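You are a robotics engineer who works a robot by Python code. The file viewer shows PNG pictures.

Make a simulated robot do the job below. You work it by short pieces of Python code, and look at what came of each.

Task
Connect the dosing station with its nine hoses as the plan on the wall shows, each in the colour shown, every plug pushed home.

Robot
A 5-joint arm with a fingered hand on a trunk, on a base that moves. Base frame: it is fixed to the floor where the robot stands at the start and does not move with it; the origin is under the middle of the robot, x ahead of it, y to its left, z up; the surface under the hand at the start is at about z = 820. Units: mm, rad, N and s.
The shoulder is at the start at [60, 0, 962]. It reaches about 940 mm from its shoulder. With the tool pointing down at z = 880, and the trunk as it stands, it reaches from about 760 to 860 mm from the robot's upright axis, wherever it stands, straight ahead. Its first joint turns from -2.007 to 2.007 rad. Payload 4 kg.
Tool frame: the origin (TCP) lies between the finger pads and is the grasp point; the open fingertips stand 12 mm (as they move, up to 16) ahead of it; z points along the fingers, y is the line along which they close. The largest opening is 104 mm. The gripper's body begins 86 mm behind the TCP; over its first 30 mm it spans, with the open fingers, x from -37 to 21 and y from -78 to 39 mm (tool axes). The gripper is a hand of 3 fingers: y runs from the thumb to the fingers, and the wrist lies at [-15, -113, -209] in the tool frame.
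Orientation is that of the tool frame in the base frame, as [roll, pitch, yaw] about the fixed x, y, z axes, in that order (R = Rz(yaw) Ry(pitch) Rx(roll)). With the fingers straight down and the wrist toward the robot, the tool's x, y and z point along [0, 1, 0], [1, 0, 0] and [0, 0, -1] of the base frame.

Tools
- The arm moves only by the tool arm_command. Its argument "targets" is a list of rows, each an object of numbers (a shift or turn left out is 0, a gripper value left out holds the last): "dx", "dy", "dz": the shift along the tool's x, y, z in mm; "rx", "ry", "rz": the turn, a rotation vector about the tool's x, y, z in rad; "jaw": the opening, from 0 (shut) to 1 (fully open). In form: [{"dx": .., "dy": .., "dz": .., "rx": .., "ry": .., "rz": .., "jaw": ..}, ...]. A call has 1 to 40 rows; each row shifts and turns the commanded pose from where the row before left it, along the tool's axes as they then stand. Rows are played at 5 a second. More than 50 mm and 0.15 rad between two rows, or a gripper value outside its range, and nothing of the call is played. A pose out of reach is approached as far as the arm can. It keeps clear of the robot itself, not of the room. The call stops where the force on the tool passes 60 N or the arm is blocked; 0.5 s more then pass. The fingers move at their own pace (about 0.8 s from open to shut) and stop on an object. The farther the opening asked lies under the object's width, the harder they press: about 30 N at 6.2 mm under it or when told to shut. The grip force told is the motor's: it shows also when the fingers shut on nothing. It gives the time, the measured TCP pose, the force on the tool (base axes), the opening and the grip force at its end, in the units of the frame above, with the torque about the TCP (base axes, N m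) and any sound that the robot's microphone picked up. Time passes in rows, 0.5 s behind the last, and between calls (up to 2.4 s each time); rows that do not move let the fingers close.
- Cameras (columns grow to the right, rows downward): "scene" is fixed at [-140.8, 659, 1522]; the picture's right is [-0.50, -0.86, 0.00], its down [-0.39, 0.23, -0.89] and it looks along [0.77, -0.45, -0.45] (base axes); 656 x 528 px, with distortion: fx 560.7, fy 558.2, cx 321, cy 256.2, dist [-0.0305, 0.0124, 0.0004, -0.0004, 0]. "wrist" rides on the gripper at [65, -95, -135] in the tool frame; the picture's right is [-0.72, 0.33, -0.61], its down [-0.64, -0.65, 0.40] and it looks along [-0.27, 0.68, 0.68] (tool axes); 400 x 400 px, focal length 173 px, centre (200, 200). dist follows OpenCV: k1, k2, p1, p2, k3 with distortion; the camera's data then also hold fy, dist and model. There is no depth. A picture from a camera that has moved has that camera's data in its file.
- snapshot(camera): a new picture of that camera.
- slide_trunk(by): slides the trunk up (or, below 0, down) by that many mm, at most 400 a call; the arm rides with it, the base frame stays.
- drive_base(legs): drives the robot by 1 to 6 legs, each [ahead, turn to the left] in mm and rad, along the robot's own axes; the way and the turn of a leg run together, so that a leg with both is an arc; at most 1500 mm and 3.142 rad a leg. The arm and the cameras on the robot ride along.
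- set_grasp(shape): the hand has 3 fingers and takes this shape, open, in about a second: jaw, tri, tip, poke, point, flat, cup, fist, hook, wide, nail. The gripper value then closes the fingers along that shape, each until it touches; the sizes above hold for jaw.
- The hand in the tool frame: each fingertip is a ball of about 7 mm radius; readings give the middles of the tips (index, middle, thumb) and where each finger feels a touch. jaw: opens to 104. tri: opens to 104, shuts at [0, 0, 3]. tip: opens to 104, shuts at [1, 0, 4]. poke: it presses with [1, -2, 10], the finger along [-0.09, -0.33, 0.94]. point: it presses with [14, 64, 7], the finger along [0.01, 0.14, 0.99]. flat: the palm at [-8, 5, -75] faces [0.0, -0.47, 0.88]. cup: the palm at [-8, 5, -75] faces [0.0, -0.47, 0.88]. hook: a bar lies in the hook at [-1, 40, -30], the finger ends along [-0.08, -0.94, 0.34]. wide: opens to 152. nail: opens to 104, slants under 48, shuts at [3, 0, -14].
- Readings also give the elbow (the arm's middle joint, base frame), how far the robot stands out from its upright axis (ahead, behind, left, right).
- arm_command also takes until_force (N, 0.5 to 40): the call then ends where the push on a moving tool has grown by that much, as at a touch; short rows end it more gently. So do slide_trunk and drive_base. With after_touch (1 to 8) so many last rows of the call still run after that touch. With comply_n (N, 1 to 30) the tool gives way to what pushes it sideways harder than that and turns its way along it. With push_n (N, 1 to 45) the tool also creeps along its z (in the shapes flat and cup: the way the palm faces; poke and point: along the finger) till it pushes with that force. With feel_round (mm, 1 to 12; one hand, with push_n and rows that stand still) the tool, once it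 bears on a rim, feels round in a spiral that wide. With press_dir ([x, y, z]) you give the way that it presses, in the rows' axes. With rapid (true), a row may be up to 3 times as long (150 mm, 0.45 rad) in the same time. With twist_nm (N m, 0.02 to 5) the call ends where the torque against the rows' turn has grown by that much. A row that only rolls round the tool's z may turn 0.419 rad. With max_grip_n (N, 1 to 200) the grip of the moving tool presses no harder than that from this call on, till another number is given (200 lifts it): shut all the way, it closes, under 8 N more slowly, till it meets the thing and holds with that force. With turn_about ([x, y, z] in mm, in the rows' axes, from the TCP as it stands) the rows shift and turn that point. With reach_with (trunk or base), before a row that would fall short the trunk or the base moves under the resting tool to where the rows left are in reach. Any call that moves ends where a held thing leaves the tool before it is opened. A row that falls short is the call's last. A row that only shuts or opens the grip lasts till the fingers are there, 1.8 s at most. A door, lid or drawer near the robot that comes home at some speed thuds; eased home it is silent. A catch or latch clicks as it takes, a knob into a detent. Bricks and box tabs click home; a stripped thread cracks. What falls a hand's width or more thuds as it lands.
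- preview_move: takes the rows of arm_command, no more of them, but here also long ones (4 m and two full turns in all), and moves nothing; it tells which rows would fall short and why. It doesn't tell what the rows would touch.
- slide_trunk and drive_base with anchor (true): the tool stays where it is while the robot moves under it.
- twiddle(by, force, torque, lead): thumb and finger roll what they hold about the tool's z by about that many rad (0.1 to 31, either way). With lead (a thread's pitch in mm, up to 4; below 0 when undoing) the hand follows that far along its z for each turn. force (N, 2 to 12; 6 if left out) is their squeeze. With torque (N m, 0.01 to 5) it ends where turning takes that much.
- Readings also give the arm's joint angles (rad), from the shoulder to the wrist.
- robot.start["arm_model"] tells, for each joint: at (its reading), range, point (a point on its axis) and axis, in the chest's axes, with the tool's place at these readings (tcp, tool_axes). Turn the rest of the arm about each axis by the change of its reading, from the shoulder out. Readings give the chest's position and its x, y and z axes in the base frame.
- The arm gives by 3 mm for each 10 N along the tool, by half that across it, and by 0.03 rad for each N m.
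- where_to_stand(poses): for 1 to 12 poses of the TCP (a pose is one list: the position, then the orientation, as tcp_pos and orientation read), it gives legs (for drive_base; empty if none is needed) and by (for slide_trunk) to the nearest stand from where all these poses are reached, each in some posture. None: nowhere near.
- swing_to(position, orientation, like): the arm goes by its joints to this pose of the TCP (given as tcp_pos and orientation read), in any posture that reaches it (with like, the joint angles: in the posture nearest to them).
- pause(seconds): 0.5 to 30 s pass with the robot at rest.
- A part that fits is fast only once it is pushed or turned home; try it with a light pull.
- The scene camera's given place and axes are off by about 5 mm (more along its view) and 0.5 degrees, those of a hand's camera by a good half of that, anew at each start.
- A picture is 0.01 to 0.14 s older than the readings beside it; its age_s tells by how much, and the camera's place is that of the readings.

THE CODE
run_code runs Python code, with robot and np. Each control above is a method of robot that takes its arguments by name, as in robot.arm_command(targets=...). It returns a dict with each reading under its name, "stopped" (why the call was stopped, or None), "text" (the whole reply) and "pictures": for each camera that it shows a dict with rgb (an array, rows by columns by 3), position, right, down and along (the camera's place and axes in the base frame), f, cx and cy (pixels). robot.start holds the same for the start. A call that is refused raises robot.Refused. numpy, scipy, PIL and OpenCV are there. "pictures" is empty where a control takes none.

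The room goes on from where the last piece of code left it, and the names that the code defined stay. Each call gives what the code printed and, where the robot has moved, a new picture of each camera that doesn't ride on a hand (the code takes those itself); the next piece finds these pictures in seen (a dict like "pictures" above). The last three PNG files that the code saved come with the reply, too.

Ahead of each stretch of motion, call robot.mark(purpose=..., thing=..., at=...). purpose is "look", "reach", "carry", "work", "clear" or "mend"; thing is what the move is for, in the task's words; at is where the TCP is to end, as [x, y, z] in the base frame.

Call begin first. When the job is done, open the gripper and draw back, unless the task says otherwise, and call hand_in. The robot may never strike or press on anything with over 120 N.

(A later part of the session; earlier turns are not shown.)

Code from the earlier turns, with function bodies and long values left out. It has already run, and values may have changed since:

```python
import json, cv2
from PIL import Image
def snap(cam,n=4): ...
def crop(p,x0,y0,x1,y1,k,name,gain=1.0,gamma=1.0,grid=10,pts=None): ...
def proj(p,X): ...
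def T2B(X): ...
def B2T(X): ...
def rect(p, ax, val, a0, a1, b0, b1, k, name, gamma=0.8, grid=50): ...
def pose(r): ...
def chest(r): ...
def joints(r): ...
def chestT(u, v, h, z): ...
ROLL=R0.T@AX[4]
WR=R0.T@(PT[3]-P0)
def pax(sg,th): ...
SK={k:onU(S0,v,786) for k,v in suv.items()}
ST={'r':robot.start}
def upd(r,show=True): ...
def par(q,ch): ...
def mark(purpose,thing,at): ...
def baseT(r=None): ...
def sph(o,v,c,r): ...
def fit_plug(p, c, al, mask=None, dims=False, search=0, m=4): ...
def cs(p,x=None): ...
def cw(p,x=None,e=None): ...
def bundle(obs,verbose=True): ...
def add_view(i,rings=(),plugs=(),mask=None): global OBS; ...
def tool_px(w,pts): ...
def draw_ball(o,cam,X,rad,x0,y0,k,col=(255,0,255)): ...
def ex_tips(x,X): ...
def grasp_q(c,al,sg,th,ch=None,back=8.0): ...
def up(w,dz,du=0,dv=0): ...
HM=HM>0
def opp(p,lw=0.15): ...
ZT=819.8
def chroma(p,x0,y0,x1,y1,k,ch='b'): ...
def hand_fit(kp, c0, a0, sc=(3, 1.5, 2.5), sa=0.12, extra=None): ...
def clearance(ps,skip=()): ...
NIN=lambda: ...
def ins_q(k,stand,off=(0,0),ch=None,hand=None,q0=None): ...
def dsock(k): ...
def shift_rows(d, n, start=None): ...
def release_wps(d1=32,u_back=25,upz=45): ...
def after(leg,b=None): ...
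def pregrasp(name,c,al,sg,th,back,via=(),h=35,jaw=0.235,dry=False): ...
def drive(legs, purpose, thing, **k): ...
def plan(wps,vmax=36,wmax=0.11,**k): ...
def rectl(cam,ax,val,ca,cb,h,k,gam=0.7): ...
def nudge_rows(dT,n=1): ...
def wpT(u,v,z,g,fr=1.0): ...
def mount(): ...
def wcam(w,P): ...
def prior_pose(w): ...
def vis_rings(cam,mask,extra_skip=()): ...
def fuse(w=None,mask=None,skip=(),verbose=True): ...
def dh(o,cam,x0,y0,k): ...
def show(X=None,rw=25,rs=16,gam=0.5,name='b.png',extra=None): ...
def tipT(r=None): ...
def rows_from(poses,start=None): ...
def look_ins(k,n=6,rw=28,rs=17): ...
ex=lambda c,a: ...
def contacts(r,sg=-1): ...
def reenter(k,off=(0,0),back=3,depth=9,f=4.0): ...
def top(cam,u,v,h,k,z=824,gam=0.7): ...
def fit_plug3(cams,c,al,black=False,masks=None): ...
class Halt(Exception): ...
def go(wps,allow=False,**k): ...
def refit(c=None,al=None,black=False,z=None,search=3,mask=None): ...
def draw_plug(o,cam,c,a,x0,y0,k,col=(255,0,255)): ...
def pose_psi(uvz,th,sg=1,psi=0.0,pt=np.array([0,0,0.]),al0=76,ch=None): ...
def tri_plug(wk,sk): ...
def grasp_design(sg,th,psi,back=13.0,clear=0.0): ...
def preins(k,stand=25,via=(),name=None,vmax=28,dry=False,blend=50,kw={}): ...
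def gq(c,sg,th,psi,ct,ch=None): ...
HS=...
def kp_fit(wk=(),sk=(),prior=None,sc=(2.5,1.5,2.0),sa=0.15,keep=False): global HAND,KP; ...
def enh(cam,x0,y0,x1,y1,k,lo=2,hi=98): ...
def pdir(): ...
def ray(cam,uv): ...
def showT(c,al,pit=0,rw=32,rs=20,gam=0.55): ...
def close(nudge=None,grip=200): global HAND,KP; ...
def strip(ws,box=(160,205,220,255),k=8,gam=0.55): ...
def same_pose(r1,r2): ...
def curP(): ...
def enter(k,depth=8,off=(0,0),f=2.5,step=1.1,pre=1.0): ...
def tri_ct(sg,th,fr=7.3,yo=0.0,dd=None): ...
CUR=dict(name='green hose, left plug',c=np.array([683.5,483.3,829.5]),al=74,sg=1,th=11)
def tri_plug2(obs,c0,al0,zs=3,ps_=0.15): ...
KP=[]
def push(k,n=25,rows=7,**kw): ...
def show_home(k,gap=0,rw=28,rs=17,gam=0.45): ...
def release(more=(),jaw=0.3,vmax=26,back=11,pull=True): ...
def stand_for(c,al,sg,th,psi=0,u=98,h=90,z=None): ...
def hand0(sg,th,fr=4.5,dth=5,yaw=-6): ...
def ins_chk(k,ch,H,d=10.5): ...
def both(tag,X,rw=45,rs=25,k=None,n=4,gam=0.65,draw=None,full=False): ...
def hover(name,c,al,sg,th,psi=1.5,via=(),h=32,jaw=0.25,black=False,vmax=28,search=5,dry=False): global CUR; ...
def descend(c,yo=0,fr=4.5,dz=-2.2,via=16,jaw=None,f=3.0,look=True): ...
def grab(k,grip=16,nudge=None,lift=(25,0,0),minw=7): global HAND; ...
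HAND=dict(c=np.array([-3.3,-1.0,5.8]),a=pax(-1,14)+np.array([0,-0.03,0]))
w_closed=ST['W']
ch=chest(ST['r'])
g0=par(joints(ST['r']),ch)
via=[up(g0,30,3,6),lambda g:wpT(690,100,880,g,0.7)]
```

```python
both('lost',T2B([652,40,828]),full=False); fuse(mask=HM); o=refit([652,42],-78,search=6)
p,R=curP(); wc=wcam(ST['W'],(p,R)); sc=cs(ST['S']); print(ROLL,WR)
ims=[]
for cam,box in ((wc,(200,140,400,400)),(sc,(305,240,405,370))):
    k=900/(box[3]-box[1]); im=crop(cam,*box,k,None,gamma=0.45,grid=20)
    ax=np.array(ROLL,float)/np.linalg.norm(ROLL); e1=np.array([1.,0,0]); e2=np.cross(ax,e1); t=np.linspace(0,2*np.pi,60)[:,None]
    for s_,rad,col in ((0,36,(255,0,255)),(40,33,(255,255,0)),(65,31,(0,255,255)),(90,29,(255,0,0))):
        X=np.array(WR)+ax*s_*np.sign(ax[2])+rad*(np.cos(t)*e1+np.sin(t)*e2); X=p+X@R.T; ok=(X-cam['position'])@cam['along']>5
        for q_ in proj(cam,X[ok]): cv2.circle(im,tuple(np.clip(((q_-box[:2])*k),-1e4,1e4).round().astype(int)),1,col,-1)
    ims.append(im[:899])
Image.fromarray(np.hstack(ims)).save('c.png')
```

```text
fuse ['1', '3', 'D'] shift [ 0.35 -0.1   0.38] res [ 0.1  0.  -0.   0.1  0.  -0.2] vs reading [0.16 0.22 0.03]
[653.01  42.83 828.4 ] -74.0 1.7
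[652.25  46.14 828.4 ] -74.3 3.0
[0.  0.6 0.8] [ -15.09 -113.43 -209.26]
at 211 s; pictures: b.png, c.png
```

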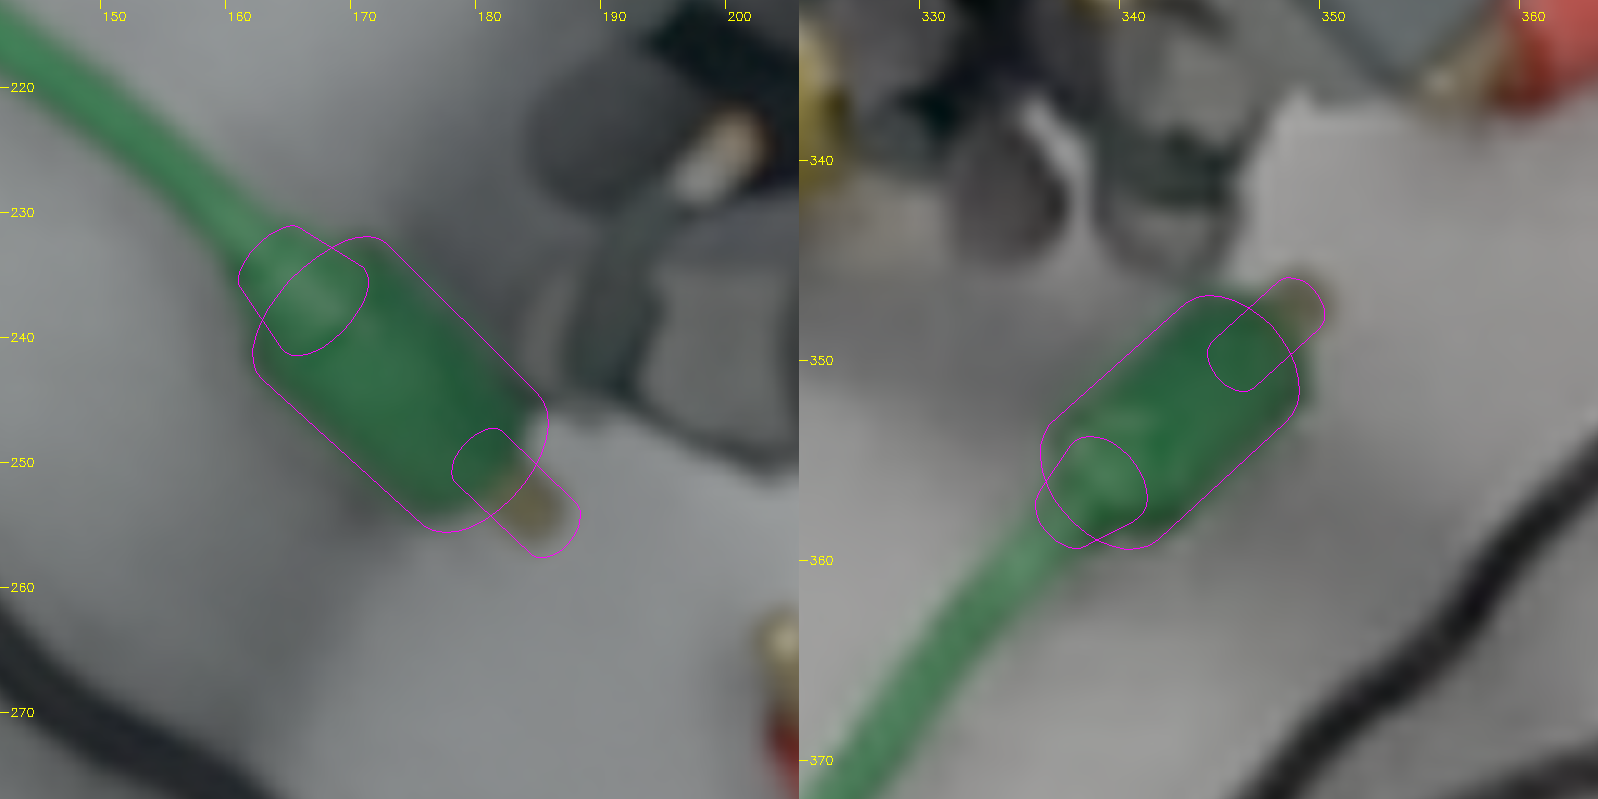

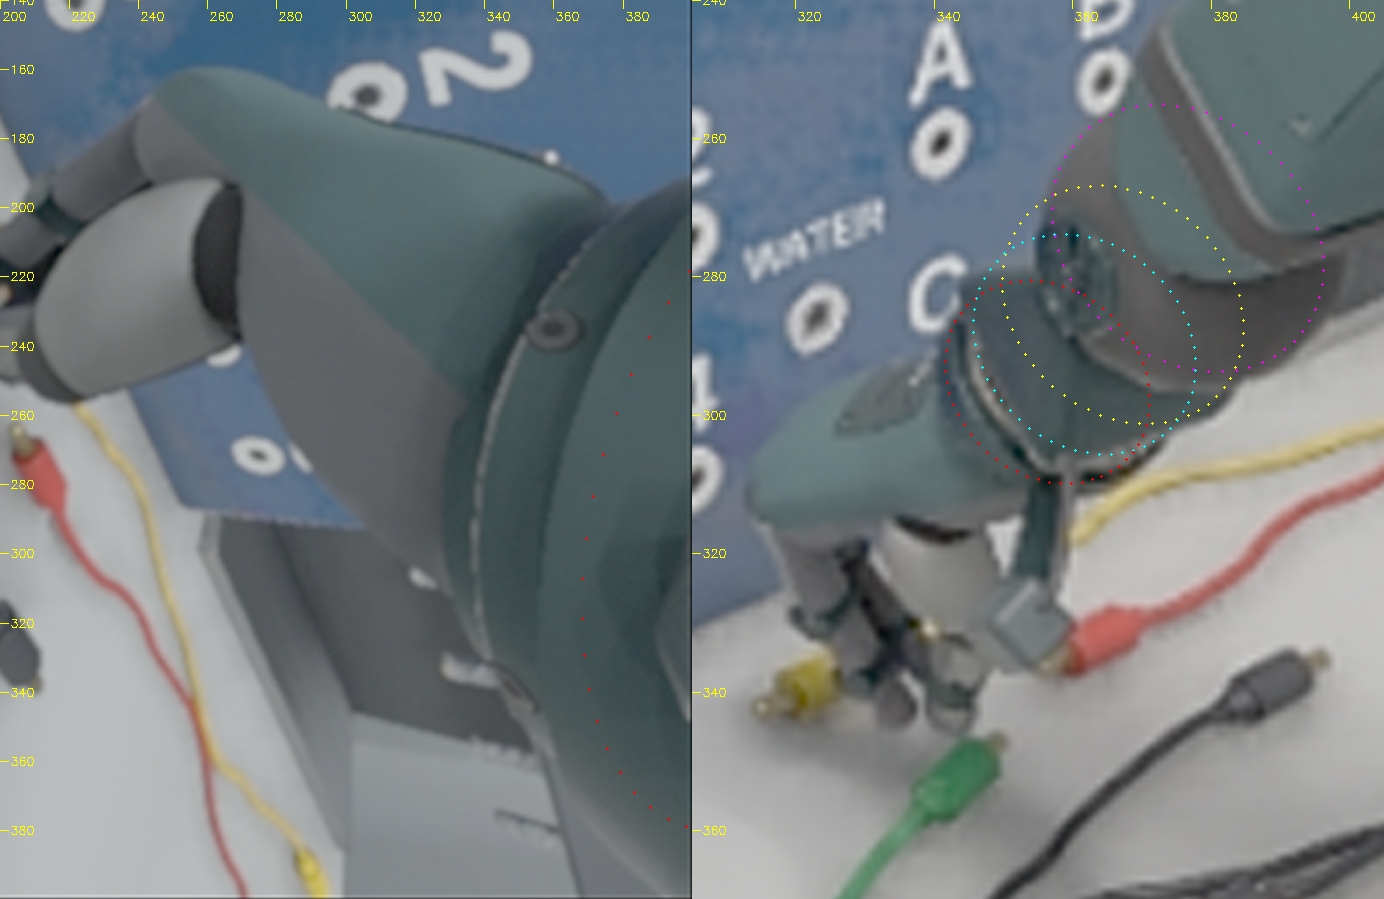

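```python
ax=np.array([0,0.6,0.8]); e1=np.array([1.,0,0]); e2=np.cross(ax,e1)
ring=[np.r_[np.array(WR)+ax*s_+(rad-3)*(np.cos(t)*e1+np.sin(t)*e2),3] for s_,rad in ((45,33),(80,33),(96,27)) for t in np.linspace(0,2*np.pi,24,endpoint=False)]
HS=np.vstack([HS[:12],[[-8,-10,-100,23],[-8,-30,-112,24],[-8,15,-88,21],[-15,-113,-209,42],[67.4,-101,-141,15],[40,-92,-146,8]],ring])
for th in (8,9,10):
    v,(q,e,al)=stand_for([652.6,44.4],-74,-1,th,1); print(th,round(v),q,e,al)
    for H in (hand0(-1,th,dth=4,yaw=-5),hand0(-1,th,dth=0,yaw=0)): print(ins_chk('3',chestT(98,v,90,1049.5),H)[1])
for th in (9,):
    print(gq([652.6,44.4,828],-1,th,1,tri_ct(-1,th,4.5)))
print([ (round(v_),stand_for([718,43],88,1,th,0)[0]) for v_,th in ((0,5),(0,7))])
```

```text
8 -74 [ 1.47  0.57  1.99 -0.09 -0.22] 1.2086882066769712e-11 -74.00000000000021
(array([ 1.31,  1.01,  0.9 ,  1.12, -1.5 ]), {'can': (11.5, 7), 'dos': (-3.0, 54)}, 'roll', 36)
(array([ 1.31,  1.03,  0.86,  1.14, -1.39]), {'can': (4.2, 7), 'dos': (-3.0, 29)}, 'roll', 36)
9 -61 [ 1.49  0.56  2.   -0.1  -0.25] 1.9612210117042024e-11 -74.0
(array([ 1.33,  0.98,  0.95,  1.08, -1.53]), {'can': (12.7, 7), 'dos': (-2.1, 55)}, 'roll', 36)
(array([ 1.33,  1.  ,  0.91,  1.1 , -1.42]), {'can': (5.3, 7), 'dos': (-3.0, 53)}, 'roll', 36)
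10 -48 [ 1.51  0.56  2.01 -0.11 -0.28] 2.3527784562993425e-13 -73.99999999999999
(array([ 1.35,  0.95,  1.  ,  1.04, -1.56]), {'can': (13.9, 7), 'dos': (0.4, 55)}, 'roll', 36)
(array([ 1.35,  0.97,  0.97,  1.06, -1.45]), {'can': (6.4, 7), 'dos': (-3.0, 54)}, 'roll', 36)
(array([ 1.73,  0.57,  1.98, -0.09, -0.25]), np.float64(8.817693091452558e-12), np.float64(-87.78590303813202))
[(0, np.float64(-85.8735334171192)), (0, np.float64(-116.27682598367767))]
at 211 s; pictures: none, as the robot has not moved
```

```python
import inspect
S=snap('scene',6); Image.fromarray(np.clip(S['rgb'],0,255).astype(np.uint8)).resize((1312,1056),Image.LANCZOS).save('a.png')
o=rect(cs(S),2,823,-580,600,400,800,1.5,'b.png',gamma=0.7,grid=50)
```

```text
at 211 s; pictures: a.png, b.png
```

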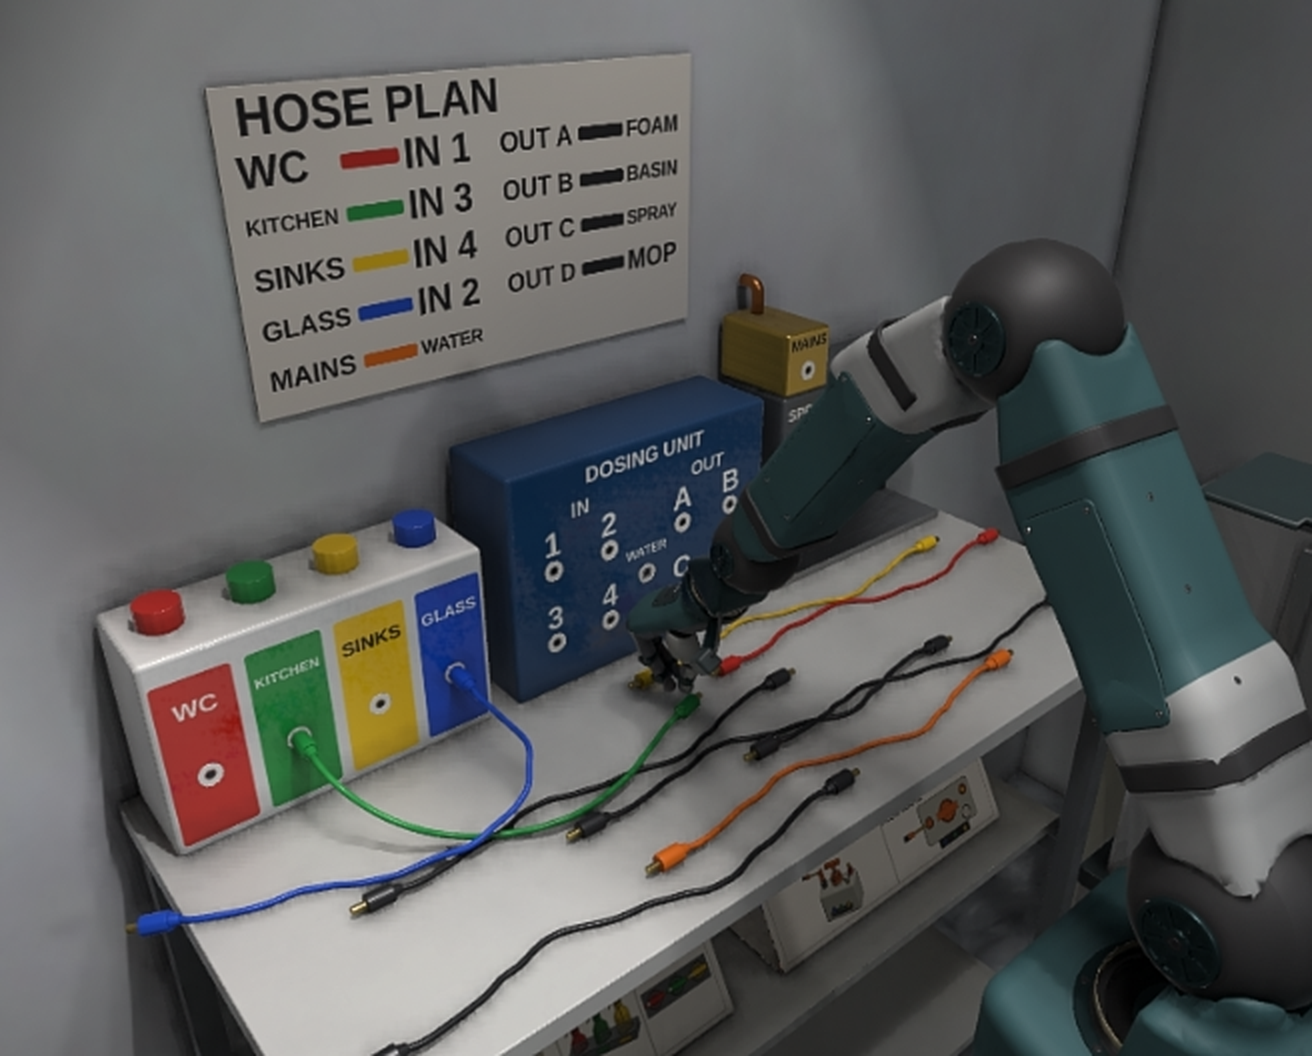

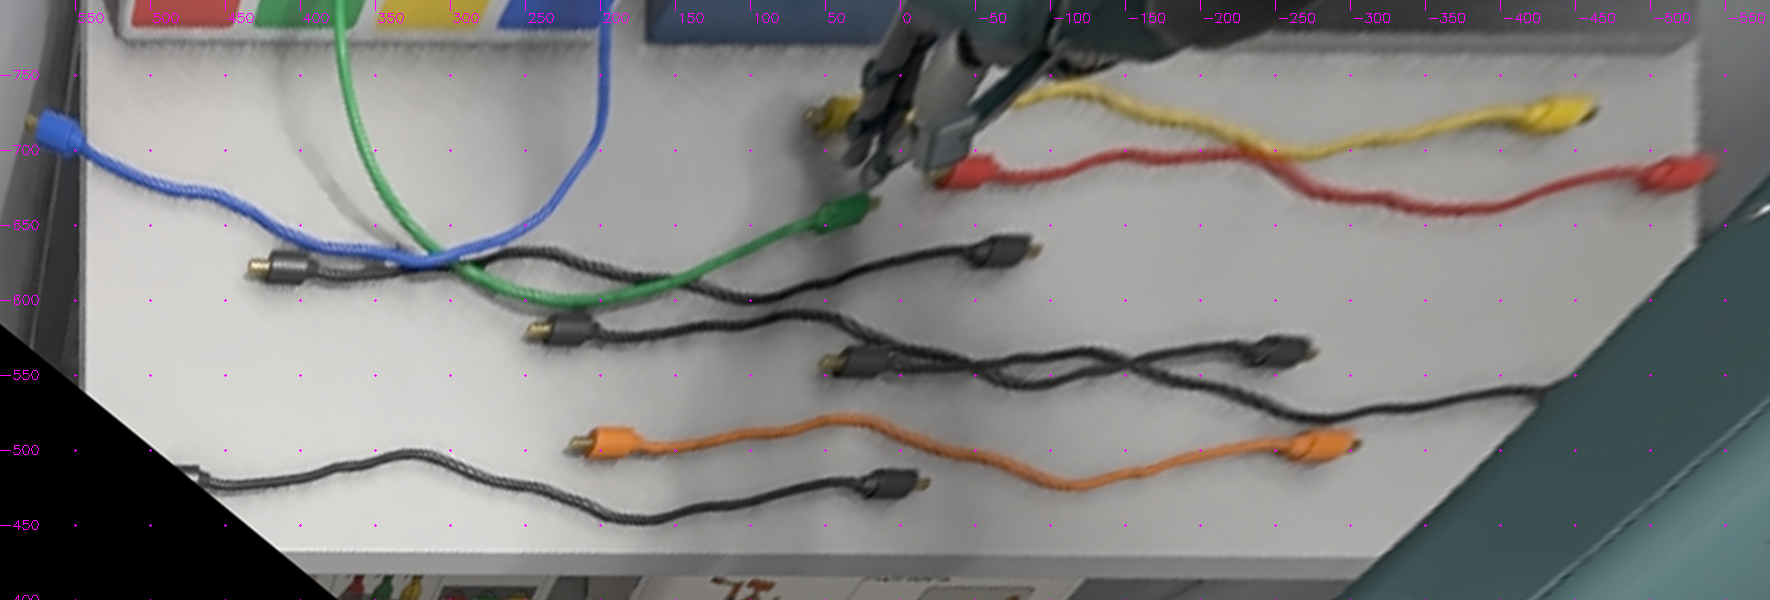

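```python
c=np.array([652.6,44.4]); 
for th in (8,9,10):
    v,(q,e,a)=stand_for(c,-74,-1,th,1,u=99); print(th,v,q,e,a)
    for vv in (v,v+30,v+60):
        ch=chestT(99,vv,89.8,baseT()[3])
        print('  ',round(vv),gq(np.r_[c,ZT+8],-1,th,1,tri_ct(-1,th,4.5),ch)[2].round(1),ins_chk('3',ch,hand0(-1,th),d=9))
```

```text
8 -74.19064067226125 [ 1.47  0.56  2.   -0.1  -0.22] 2.159269005070937e-11 -73.99999999999986
   -74 -74.0 [(array([ 1.29,  0.86,  1.16,  0.99, -1.51]), {}, 'roll', 36), (array([ 1.3 ,  0.99,  0.93,  1.1 , -1.52]), {'can': (14.7, 7), 'dos': (-1.8, 55)}, 'roll', 36)]
   -44 -77.1 [(array([ 1.33,  0.84,  1.21,  0.97, -1.55]), {}, 'roll', 37), (array([ 1.35,  0.96,  0.99,  1.08, -1.56]), {'can': (14.6, 7), 'dos': (-1.8, 55)}, 'roll', 37)]
   -14 -80.2 [(array([ 1.38,  0.82,  1.24,  0.96, -1.6 ]), {}, 'roll', 37), (array([ 1.39,  0.94,  1.03,  1.06, -1.61]), {'can': (14.6, 7), 'dos': (-1.8, 55)}, 'roll', 37)]
9 -61.05294974558173 [ 1.49  0.56  2.   -0.1  -0.25] 4.913402865505993e-13 -74.00000000000045
   -61 -74.0 [(array([ 1.31,  0.84,  1.21,  0.96, -1.54]), {}, 'roll', 36), (array([ 1.32,  0.96,  0.99,  1.06, -1.55]), {'can': (15.9, 7), 'dos': (0.8, 55)}, 'roll', 36)]
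   -31 -77.1 [(array([ 1.35,  0.82,  1.25,  0.94, -1.58]), {}, 'roll', 37), (array([ 1.37,  0.93,  1.03,  1.04, -1.59]), {'can': (15.9, 7), 'dos': (0.8, 55)}, 'roll', 37)]
   -1 -80.2 [(array([ 1.4 ,  0.8 ,  1.28,  0.93, -1.63]), {}, 'roll', 37), (array([ 1.41,  0.92,  1.07,  1.03, -1.64]), {'can': (15.8, 7), 'dos': (0.7, 55)}, 'roll', 37)]
10 -48.106176904593866 [ 1.51  0.56  2.01 -0.11 -0.28] 2.0600644642315402e-13 -74.0
   -48 -74.0 [(array([ 1.33,  0.82,  1.25,  0.93, -1.57]), {}, 'roll', 36), (array([ 1.34,  0.93,  1.03,  1.03, -1.58]), {'can': (17.2, 7), 'dos': (2.6, 1)}, 'roll', 37)]
   -18 -77.1 [(array([ 1.37,  0.8 ,  1.28,  0.91, -1.61]), {}, 'roll', 37), (array([ 1.38,  0.91,  1.08,  1.01, -1.62]), {'can': (17.1, 7), 'dos': (2.6, 1)}, 'roll', 37)]
   12 -80.2 [(array([ 1.42,  0.79,  1.31,  0.9 , -1.66]), {}, 'roll', 37), (array([ 1.43,  0.9 ,  1.11,  0.99, -1.67]), {'can': (17.0, 7), 'dos': (2.6, 1)}, 'roll', 37)]
at 211 s; pictures: none, as the robot has not moved
```

```python
drive([[-145,0]],'reach','green hose, free plug')
o=hover('green hose, free plug',[652.6,44.4],-74,-1,9.5,psi=1,h=30,jaw=0.25)
```

```text
t 212.8 stop None tcpT [657.92 -88.39 863.  ] F_T [-0.68 -0.5  -0.5 ] Tq [-0.02  0.    0.  ] w 0.2 gf 16.2 tips [[5.5, 4.2, 4.0], [-11.2, 2.5, 3.4], [-2.2, -1.2, 0.5]] q [ 1.71  0.51  1.97 -0.03 -0.47] base [101.2  -71.83] 89.8 cz 1050.0 {}
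planned [  98.4   -71.95   89.87 1049.9 ] got [  98.71  -70.94   90.01 1050.  ]
q [ 1.47  0.56  2.   -0.1  -0.27] hand yaw -72.3
9 {} {}
9 rows max 27.0 0.029 every row is in reach
t 215.1 stop None tcpT [652.34  50.09 863.5 ] F_T [-0.01  0.61 -0.9 ] Tq [ 0.01 -0.02 -0.01] w 26.6 gf 0.0 tips [[5.7, 19.5, 3.9], [-11.2, 20.0, 3.7], [0.5, -20.6, 2.6]] q [ 1.48  0.5   2.   -0.03 -0.26] base [101.22 -71.73] 89.8 cz 1050.0 {"joints allow a turn about the tool's z of": [0.0, 0.0]}
  err [0.44 1.5  0.25] [-1.4  3.8 -1.9]
fuse ['1', '2', '3'] shift [ 0.18 -0.1   0.02] res [ 0.1  0.  -0.2 -0.   0.1  0. ] vs reading [ 0.11 -0.83 -0.44]
[652.27  43.8  828.4 ] -73.1 1.9
[651.68  48.6  828.4 ] -74.3 4.0
at 215 s; pictures: scene, a.png, b.png
```

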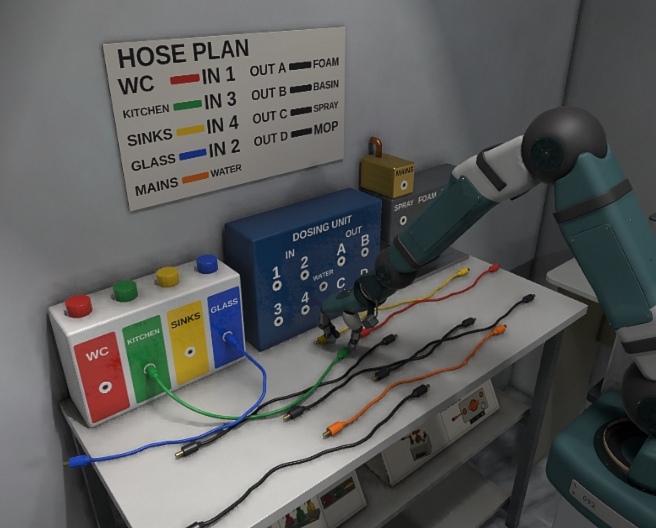

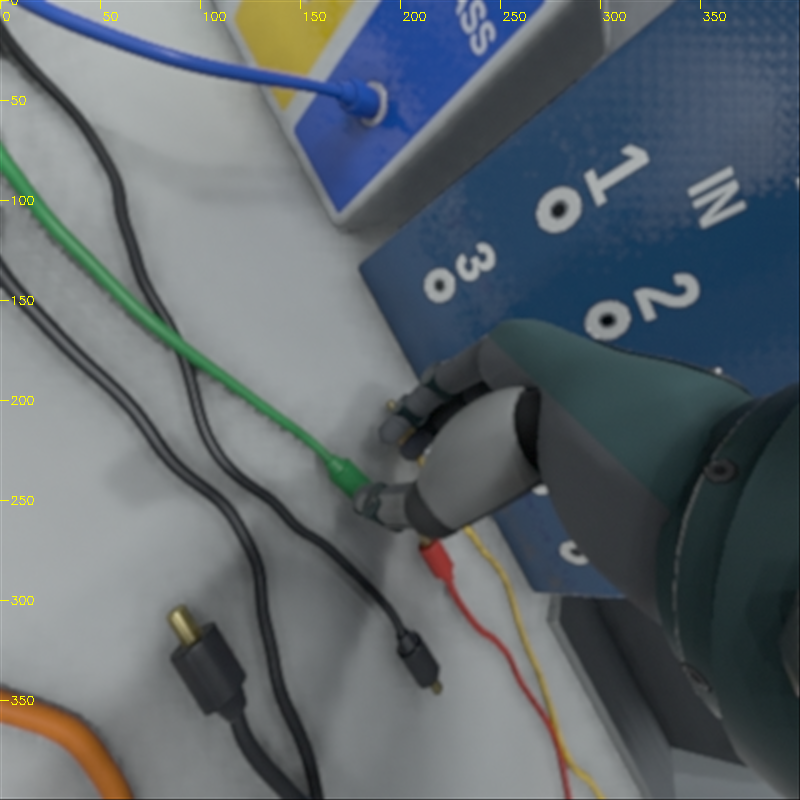

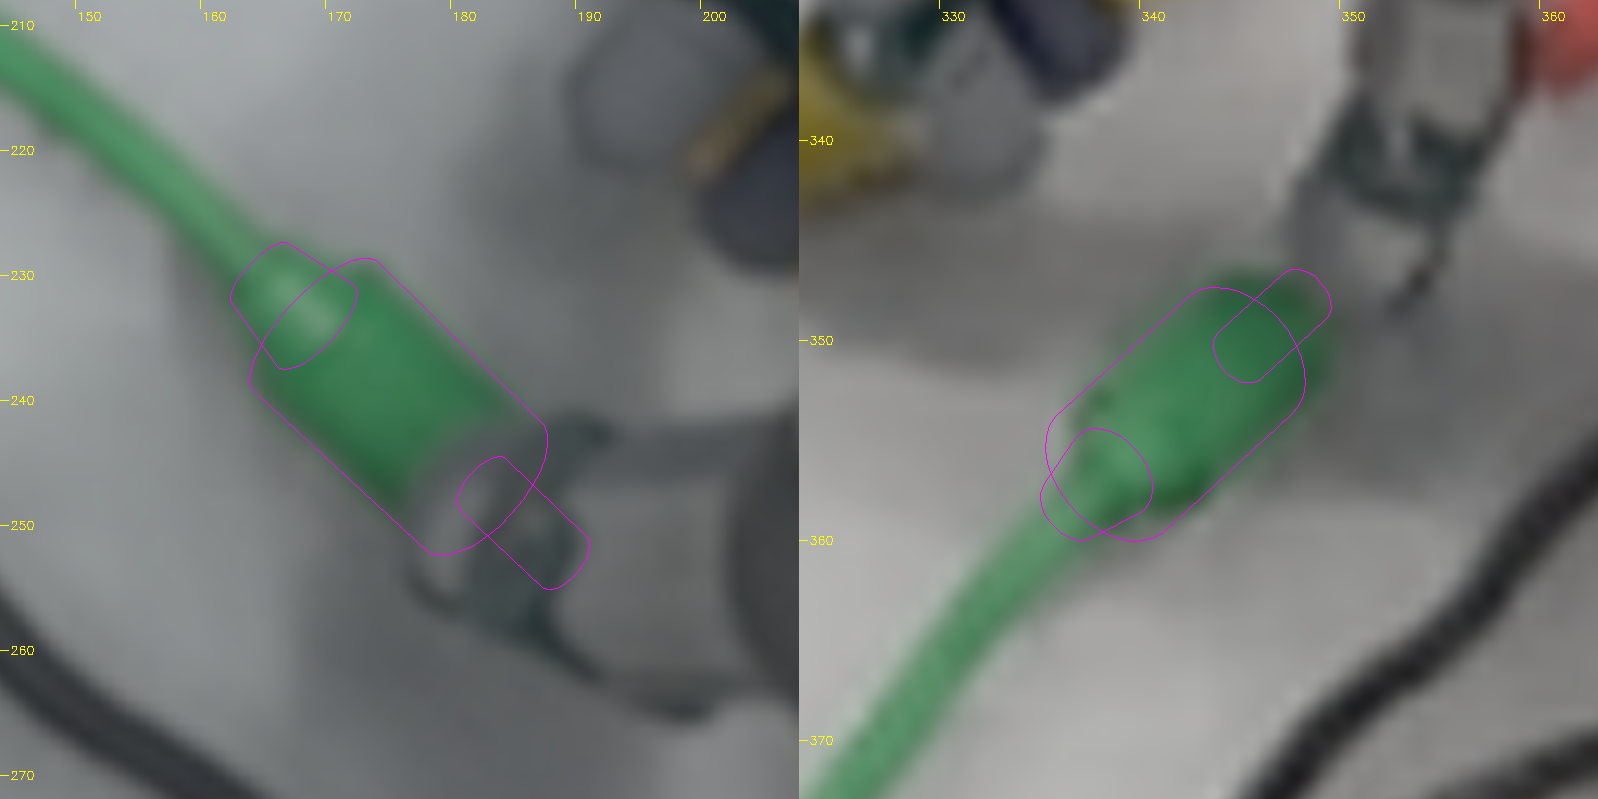

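```python
CUR['al']=-73.5
r=descend([652.2,45.2],fr=4.5,dz=-2.0,f=2.5)
```

```text
t 217.3 stop stopped in row 7: the force on the tool changed by as much as was asked; the commanded pose now lies on the row's line, as far along as the tool got tcpT [651.96  48.94 832.7 ] F_T [0.05 0.3  1.4 ] Tq [-0.05 -0.01 -0.02] w 26.5 gf 0.0 tips [[5.7, 19.5, 3.9], [-11.2, 20.0, 3.7], [0.5, -20.6, 2.6]] q [ 1.47  0.56  2.01 -0.11 -0.27] base [101.22 -71.73] 89.8 cz 1050.0 {'touch': [[10.1, 20.5, 11.7], None, [4.1, -25.2, 12.4]], "joints allow a turn about the tool's z of": [0.0, 0.0], 'stopped in row 7': "the force on the tool changed by as much as was asked; the commanded pose now lies on the row's line, as far along as the tool got"}
fuse ['1', '2', '3'] shift [0.14 0.32 0.23] res [ 0.1  0.  -0.1 -0.1  0.  -0. ] vs reading [-0.58  0.32  0.56]
[653.23  42.9  828.4 ] -72.9 2.2
[652.09  45.58 828.4 ] -74.8 3.5
plug in tool: wrist fit [-5.71 -0.26  5.89] given [-3.25 -0.55  5.46] want [-3.25 -0.7   6.06]
at 217 s; pictures: scene, b.png
```

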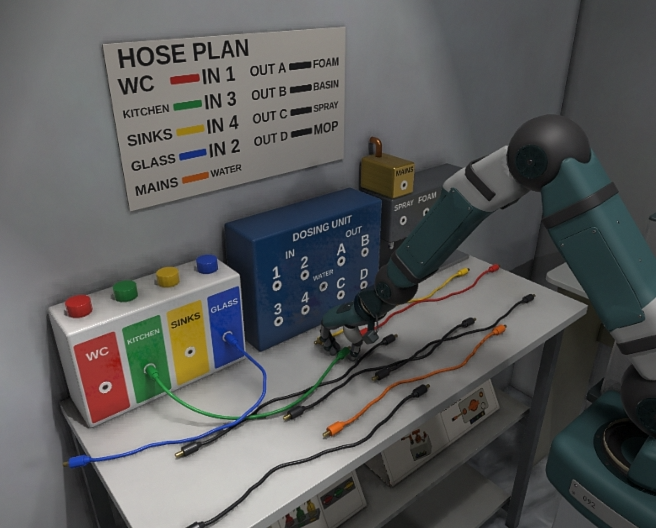

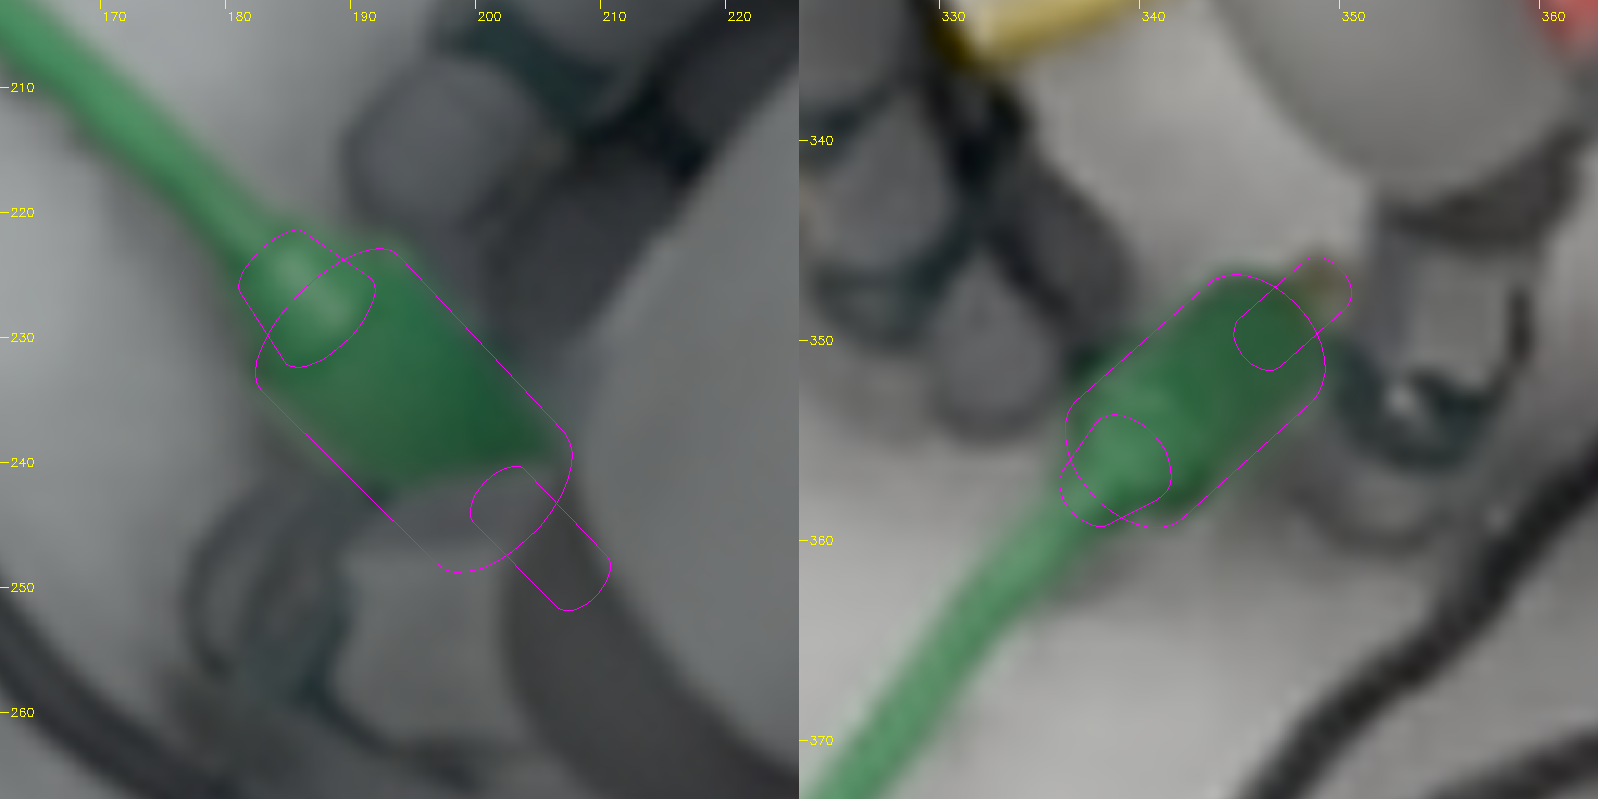

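```python
def close(nudge=None,grip=18,n=3):
    global HAND,KP
    rows=(nudge_rows(nudge) if nudge is not None else [])+[dict(jaw=0.0)]+[{}]*n
    r=upd(robot.arm_command(targets=rows,max_grip_n=grip))
    p,R=pose(r); print('tips T',B2T(p+np.array(r['fingertips'])@R.T).ravel())
    HAND=dict(c=CUR['ct'].copy(),a=pax(CUR['sg'],CUR['th'])); KP=[]; return r
r=close(grip=18,n=2)
both('closed',T2B(CUR['c'])); fuse(); HAND['c']=np.array([-3.8,-0.7,5.5]); show()
```

```text
t 218.4 stop None tcpT [651.98  49.03 832.8 ] F_T [-0.74  0.42  1.7 ] Tq [0.   0.   0.02] w 12.1 gf 18.0 tips [[5.8, 13.4, 4.1], [-11.3, 12.1, 3.6], [0.3, -13.6, 3.1]] q [ 1.47  0.56  2.01 -0.11 -0.27] base [101.22 -71.73] 89.8 cz 1050.0 {'mean force': [0.06, 0.14, 1.2], 'touch': [[6.4, 8.6, 4.5], [-11.3, 6.7, 5.6], [0.2, -9.1, 2.9]], "joints allow a turn about the tool's z of": [0.0, 0.0]}
tips T [663.3   57.91 828.02 667.09  41.51 831.35 639.14  44.72 829.46]
fuse ['1', '2', '3'] shift [0.1  0.31 0.35] res [ 0.1 -0.  -0.1 -0.1 -0.   0. ] vs reading [-0.58  0.24  0.65]
at 218 s; pictures: scene, b.png
```

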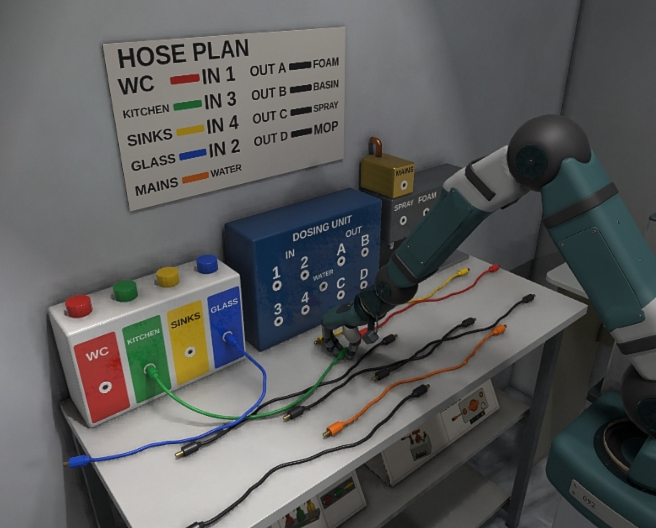

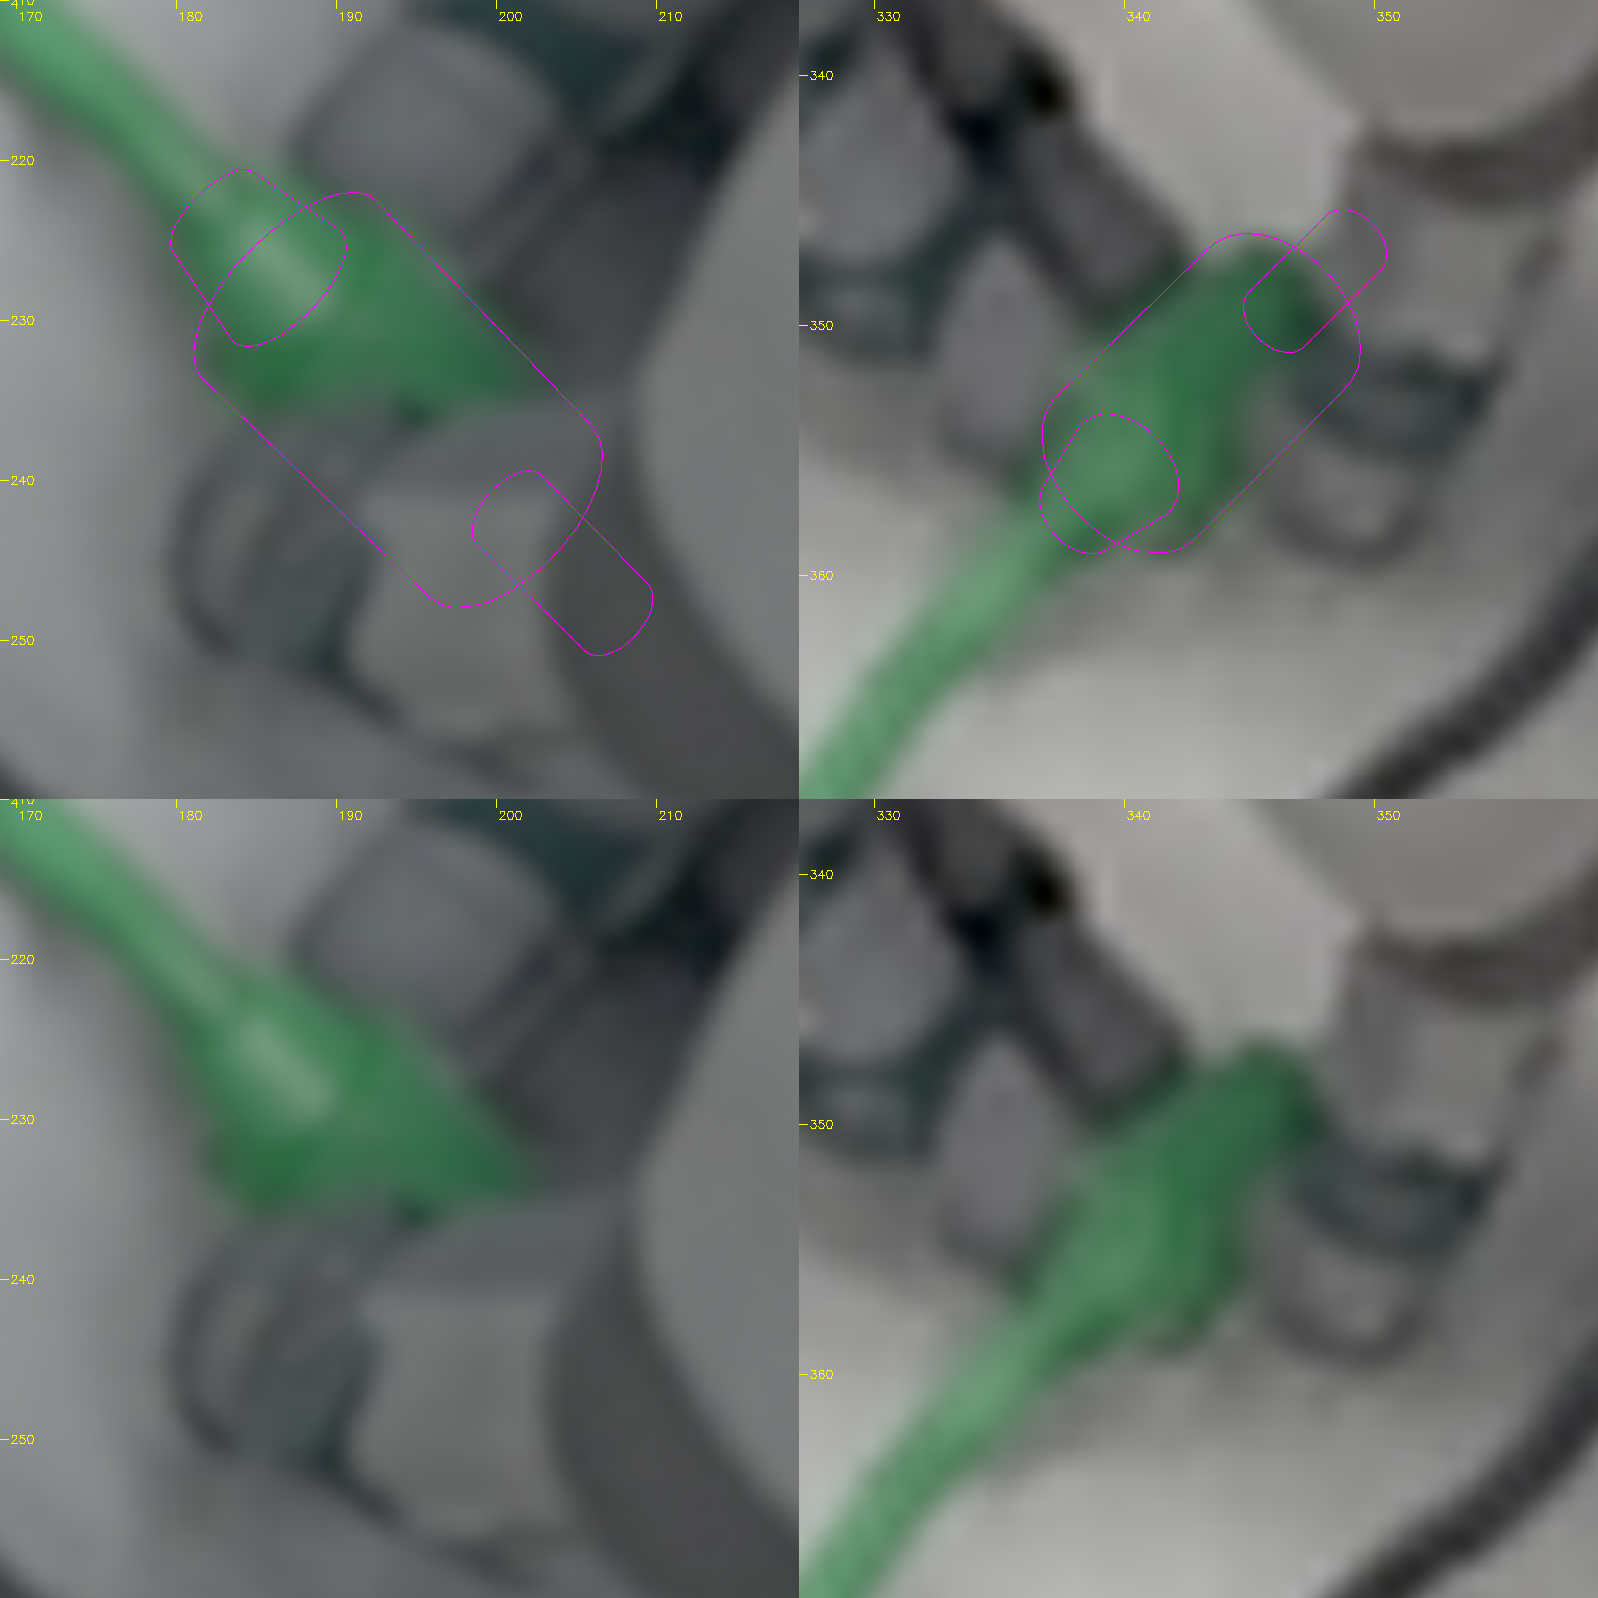

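```python
def lift(k,d=(25,0,0),vmax=10):
    r=ST['r']; ch=chest(r); g0=par(joints(r),ch); CUR['k']=k
    mark('carry',CUR['name']+' to '+k,T2B(SK[k])-NIN()*40)
    r=go([up(g0,*d)],vmax=vmax,ease=2)
    p,R=pose(r); both('lift',p+R@HAND['c'],n=6); fuse(); show(); return r
r=lift('3',(25,0,5))
```

```text
5 rows max 8.0 0.003 every row is in reach
t 219.8 stop None tcpT [651.43  53.37 857.3 ] F_T [ 0.24 -0.44 -0.1 ] Tq [-0.01 -0.02 -0.01] w 11.6 gf 17.8 tips [[5.0, 13.4, 3.3], [-11.3, 12.1, 3.6], [0.6, -12.5, 3.1]] q [ 1.47  0.51  2.   -0.05 -0.27] base [101.22 -71.73] 89.8 cz 1050.0 {'touch': [[5.0, 8.5, 3.0], [-9.9, 7.4, 4.9], [-0.5, -9.7, 2.4]], "joints allow a turn about the tool's z of": [0.0, 0.0]}
  err [ 0.87 -0.57 -1.36] [-0.6 -0.8 -0.5]
fuse ['1', '2', '3'] shift [0.29 0.51 0.34] res [ 0.  -0.  -0.1 -0.1  0.1 -0. ] vs reading [-0.46  0.37  0.51]
at 220 s; pictures: scene, b.png
```

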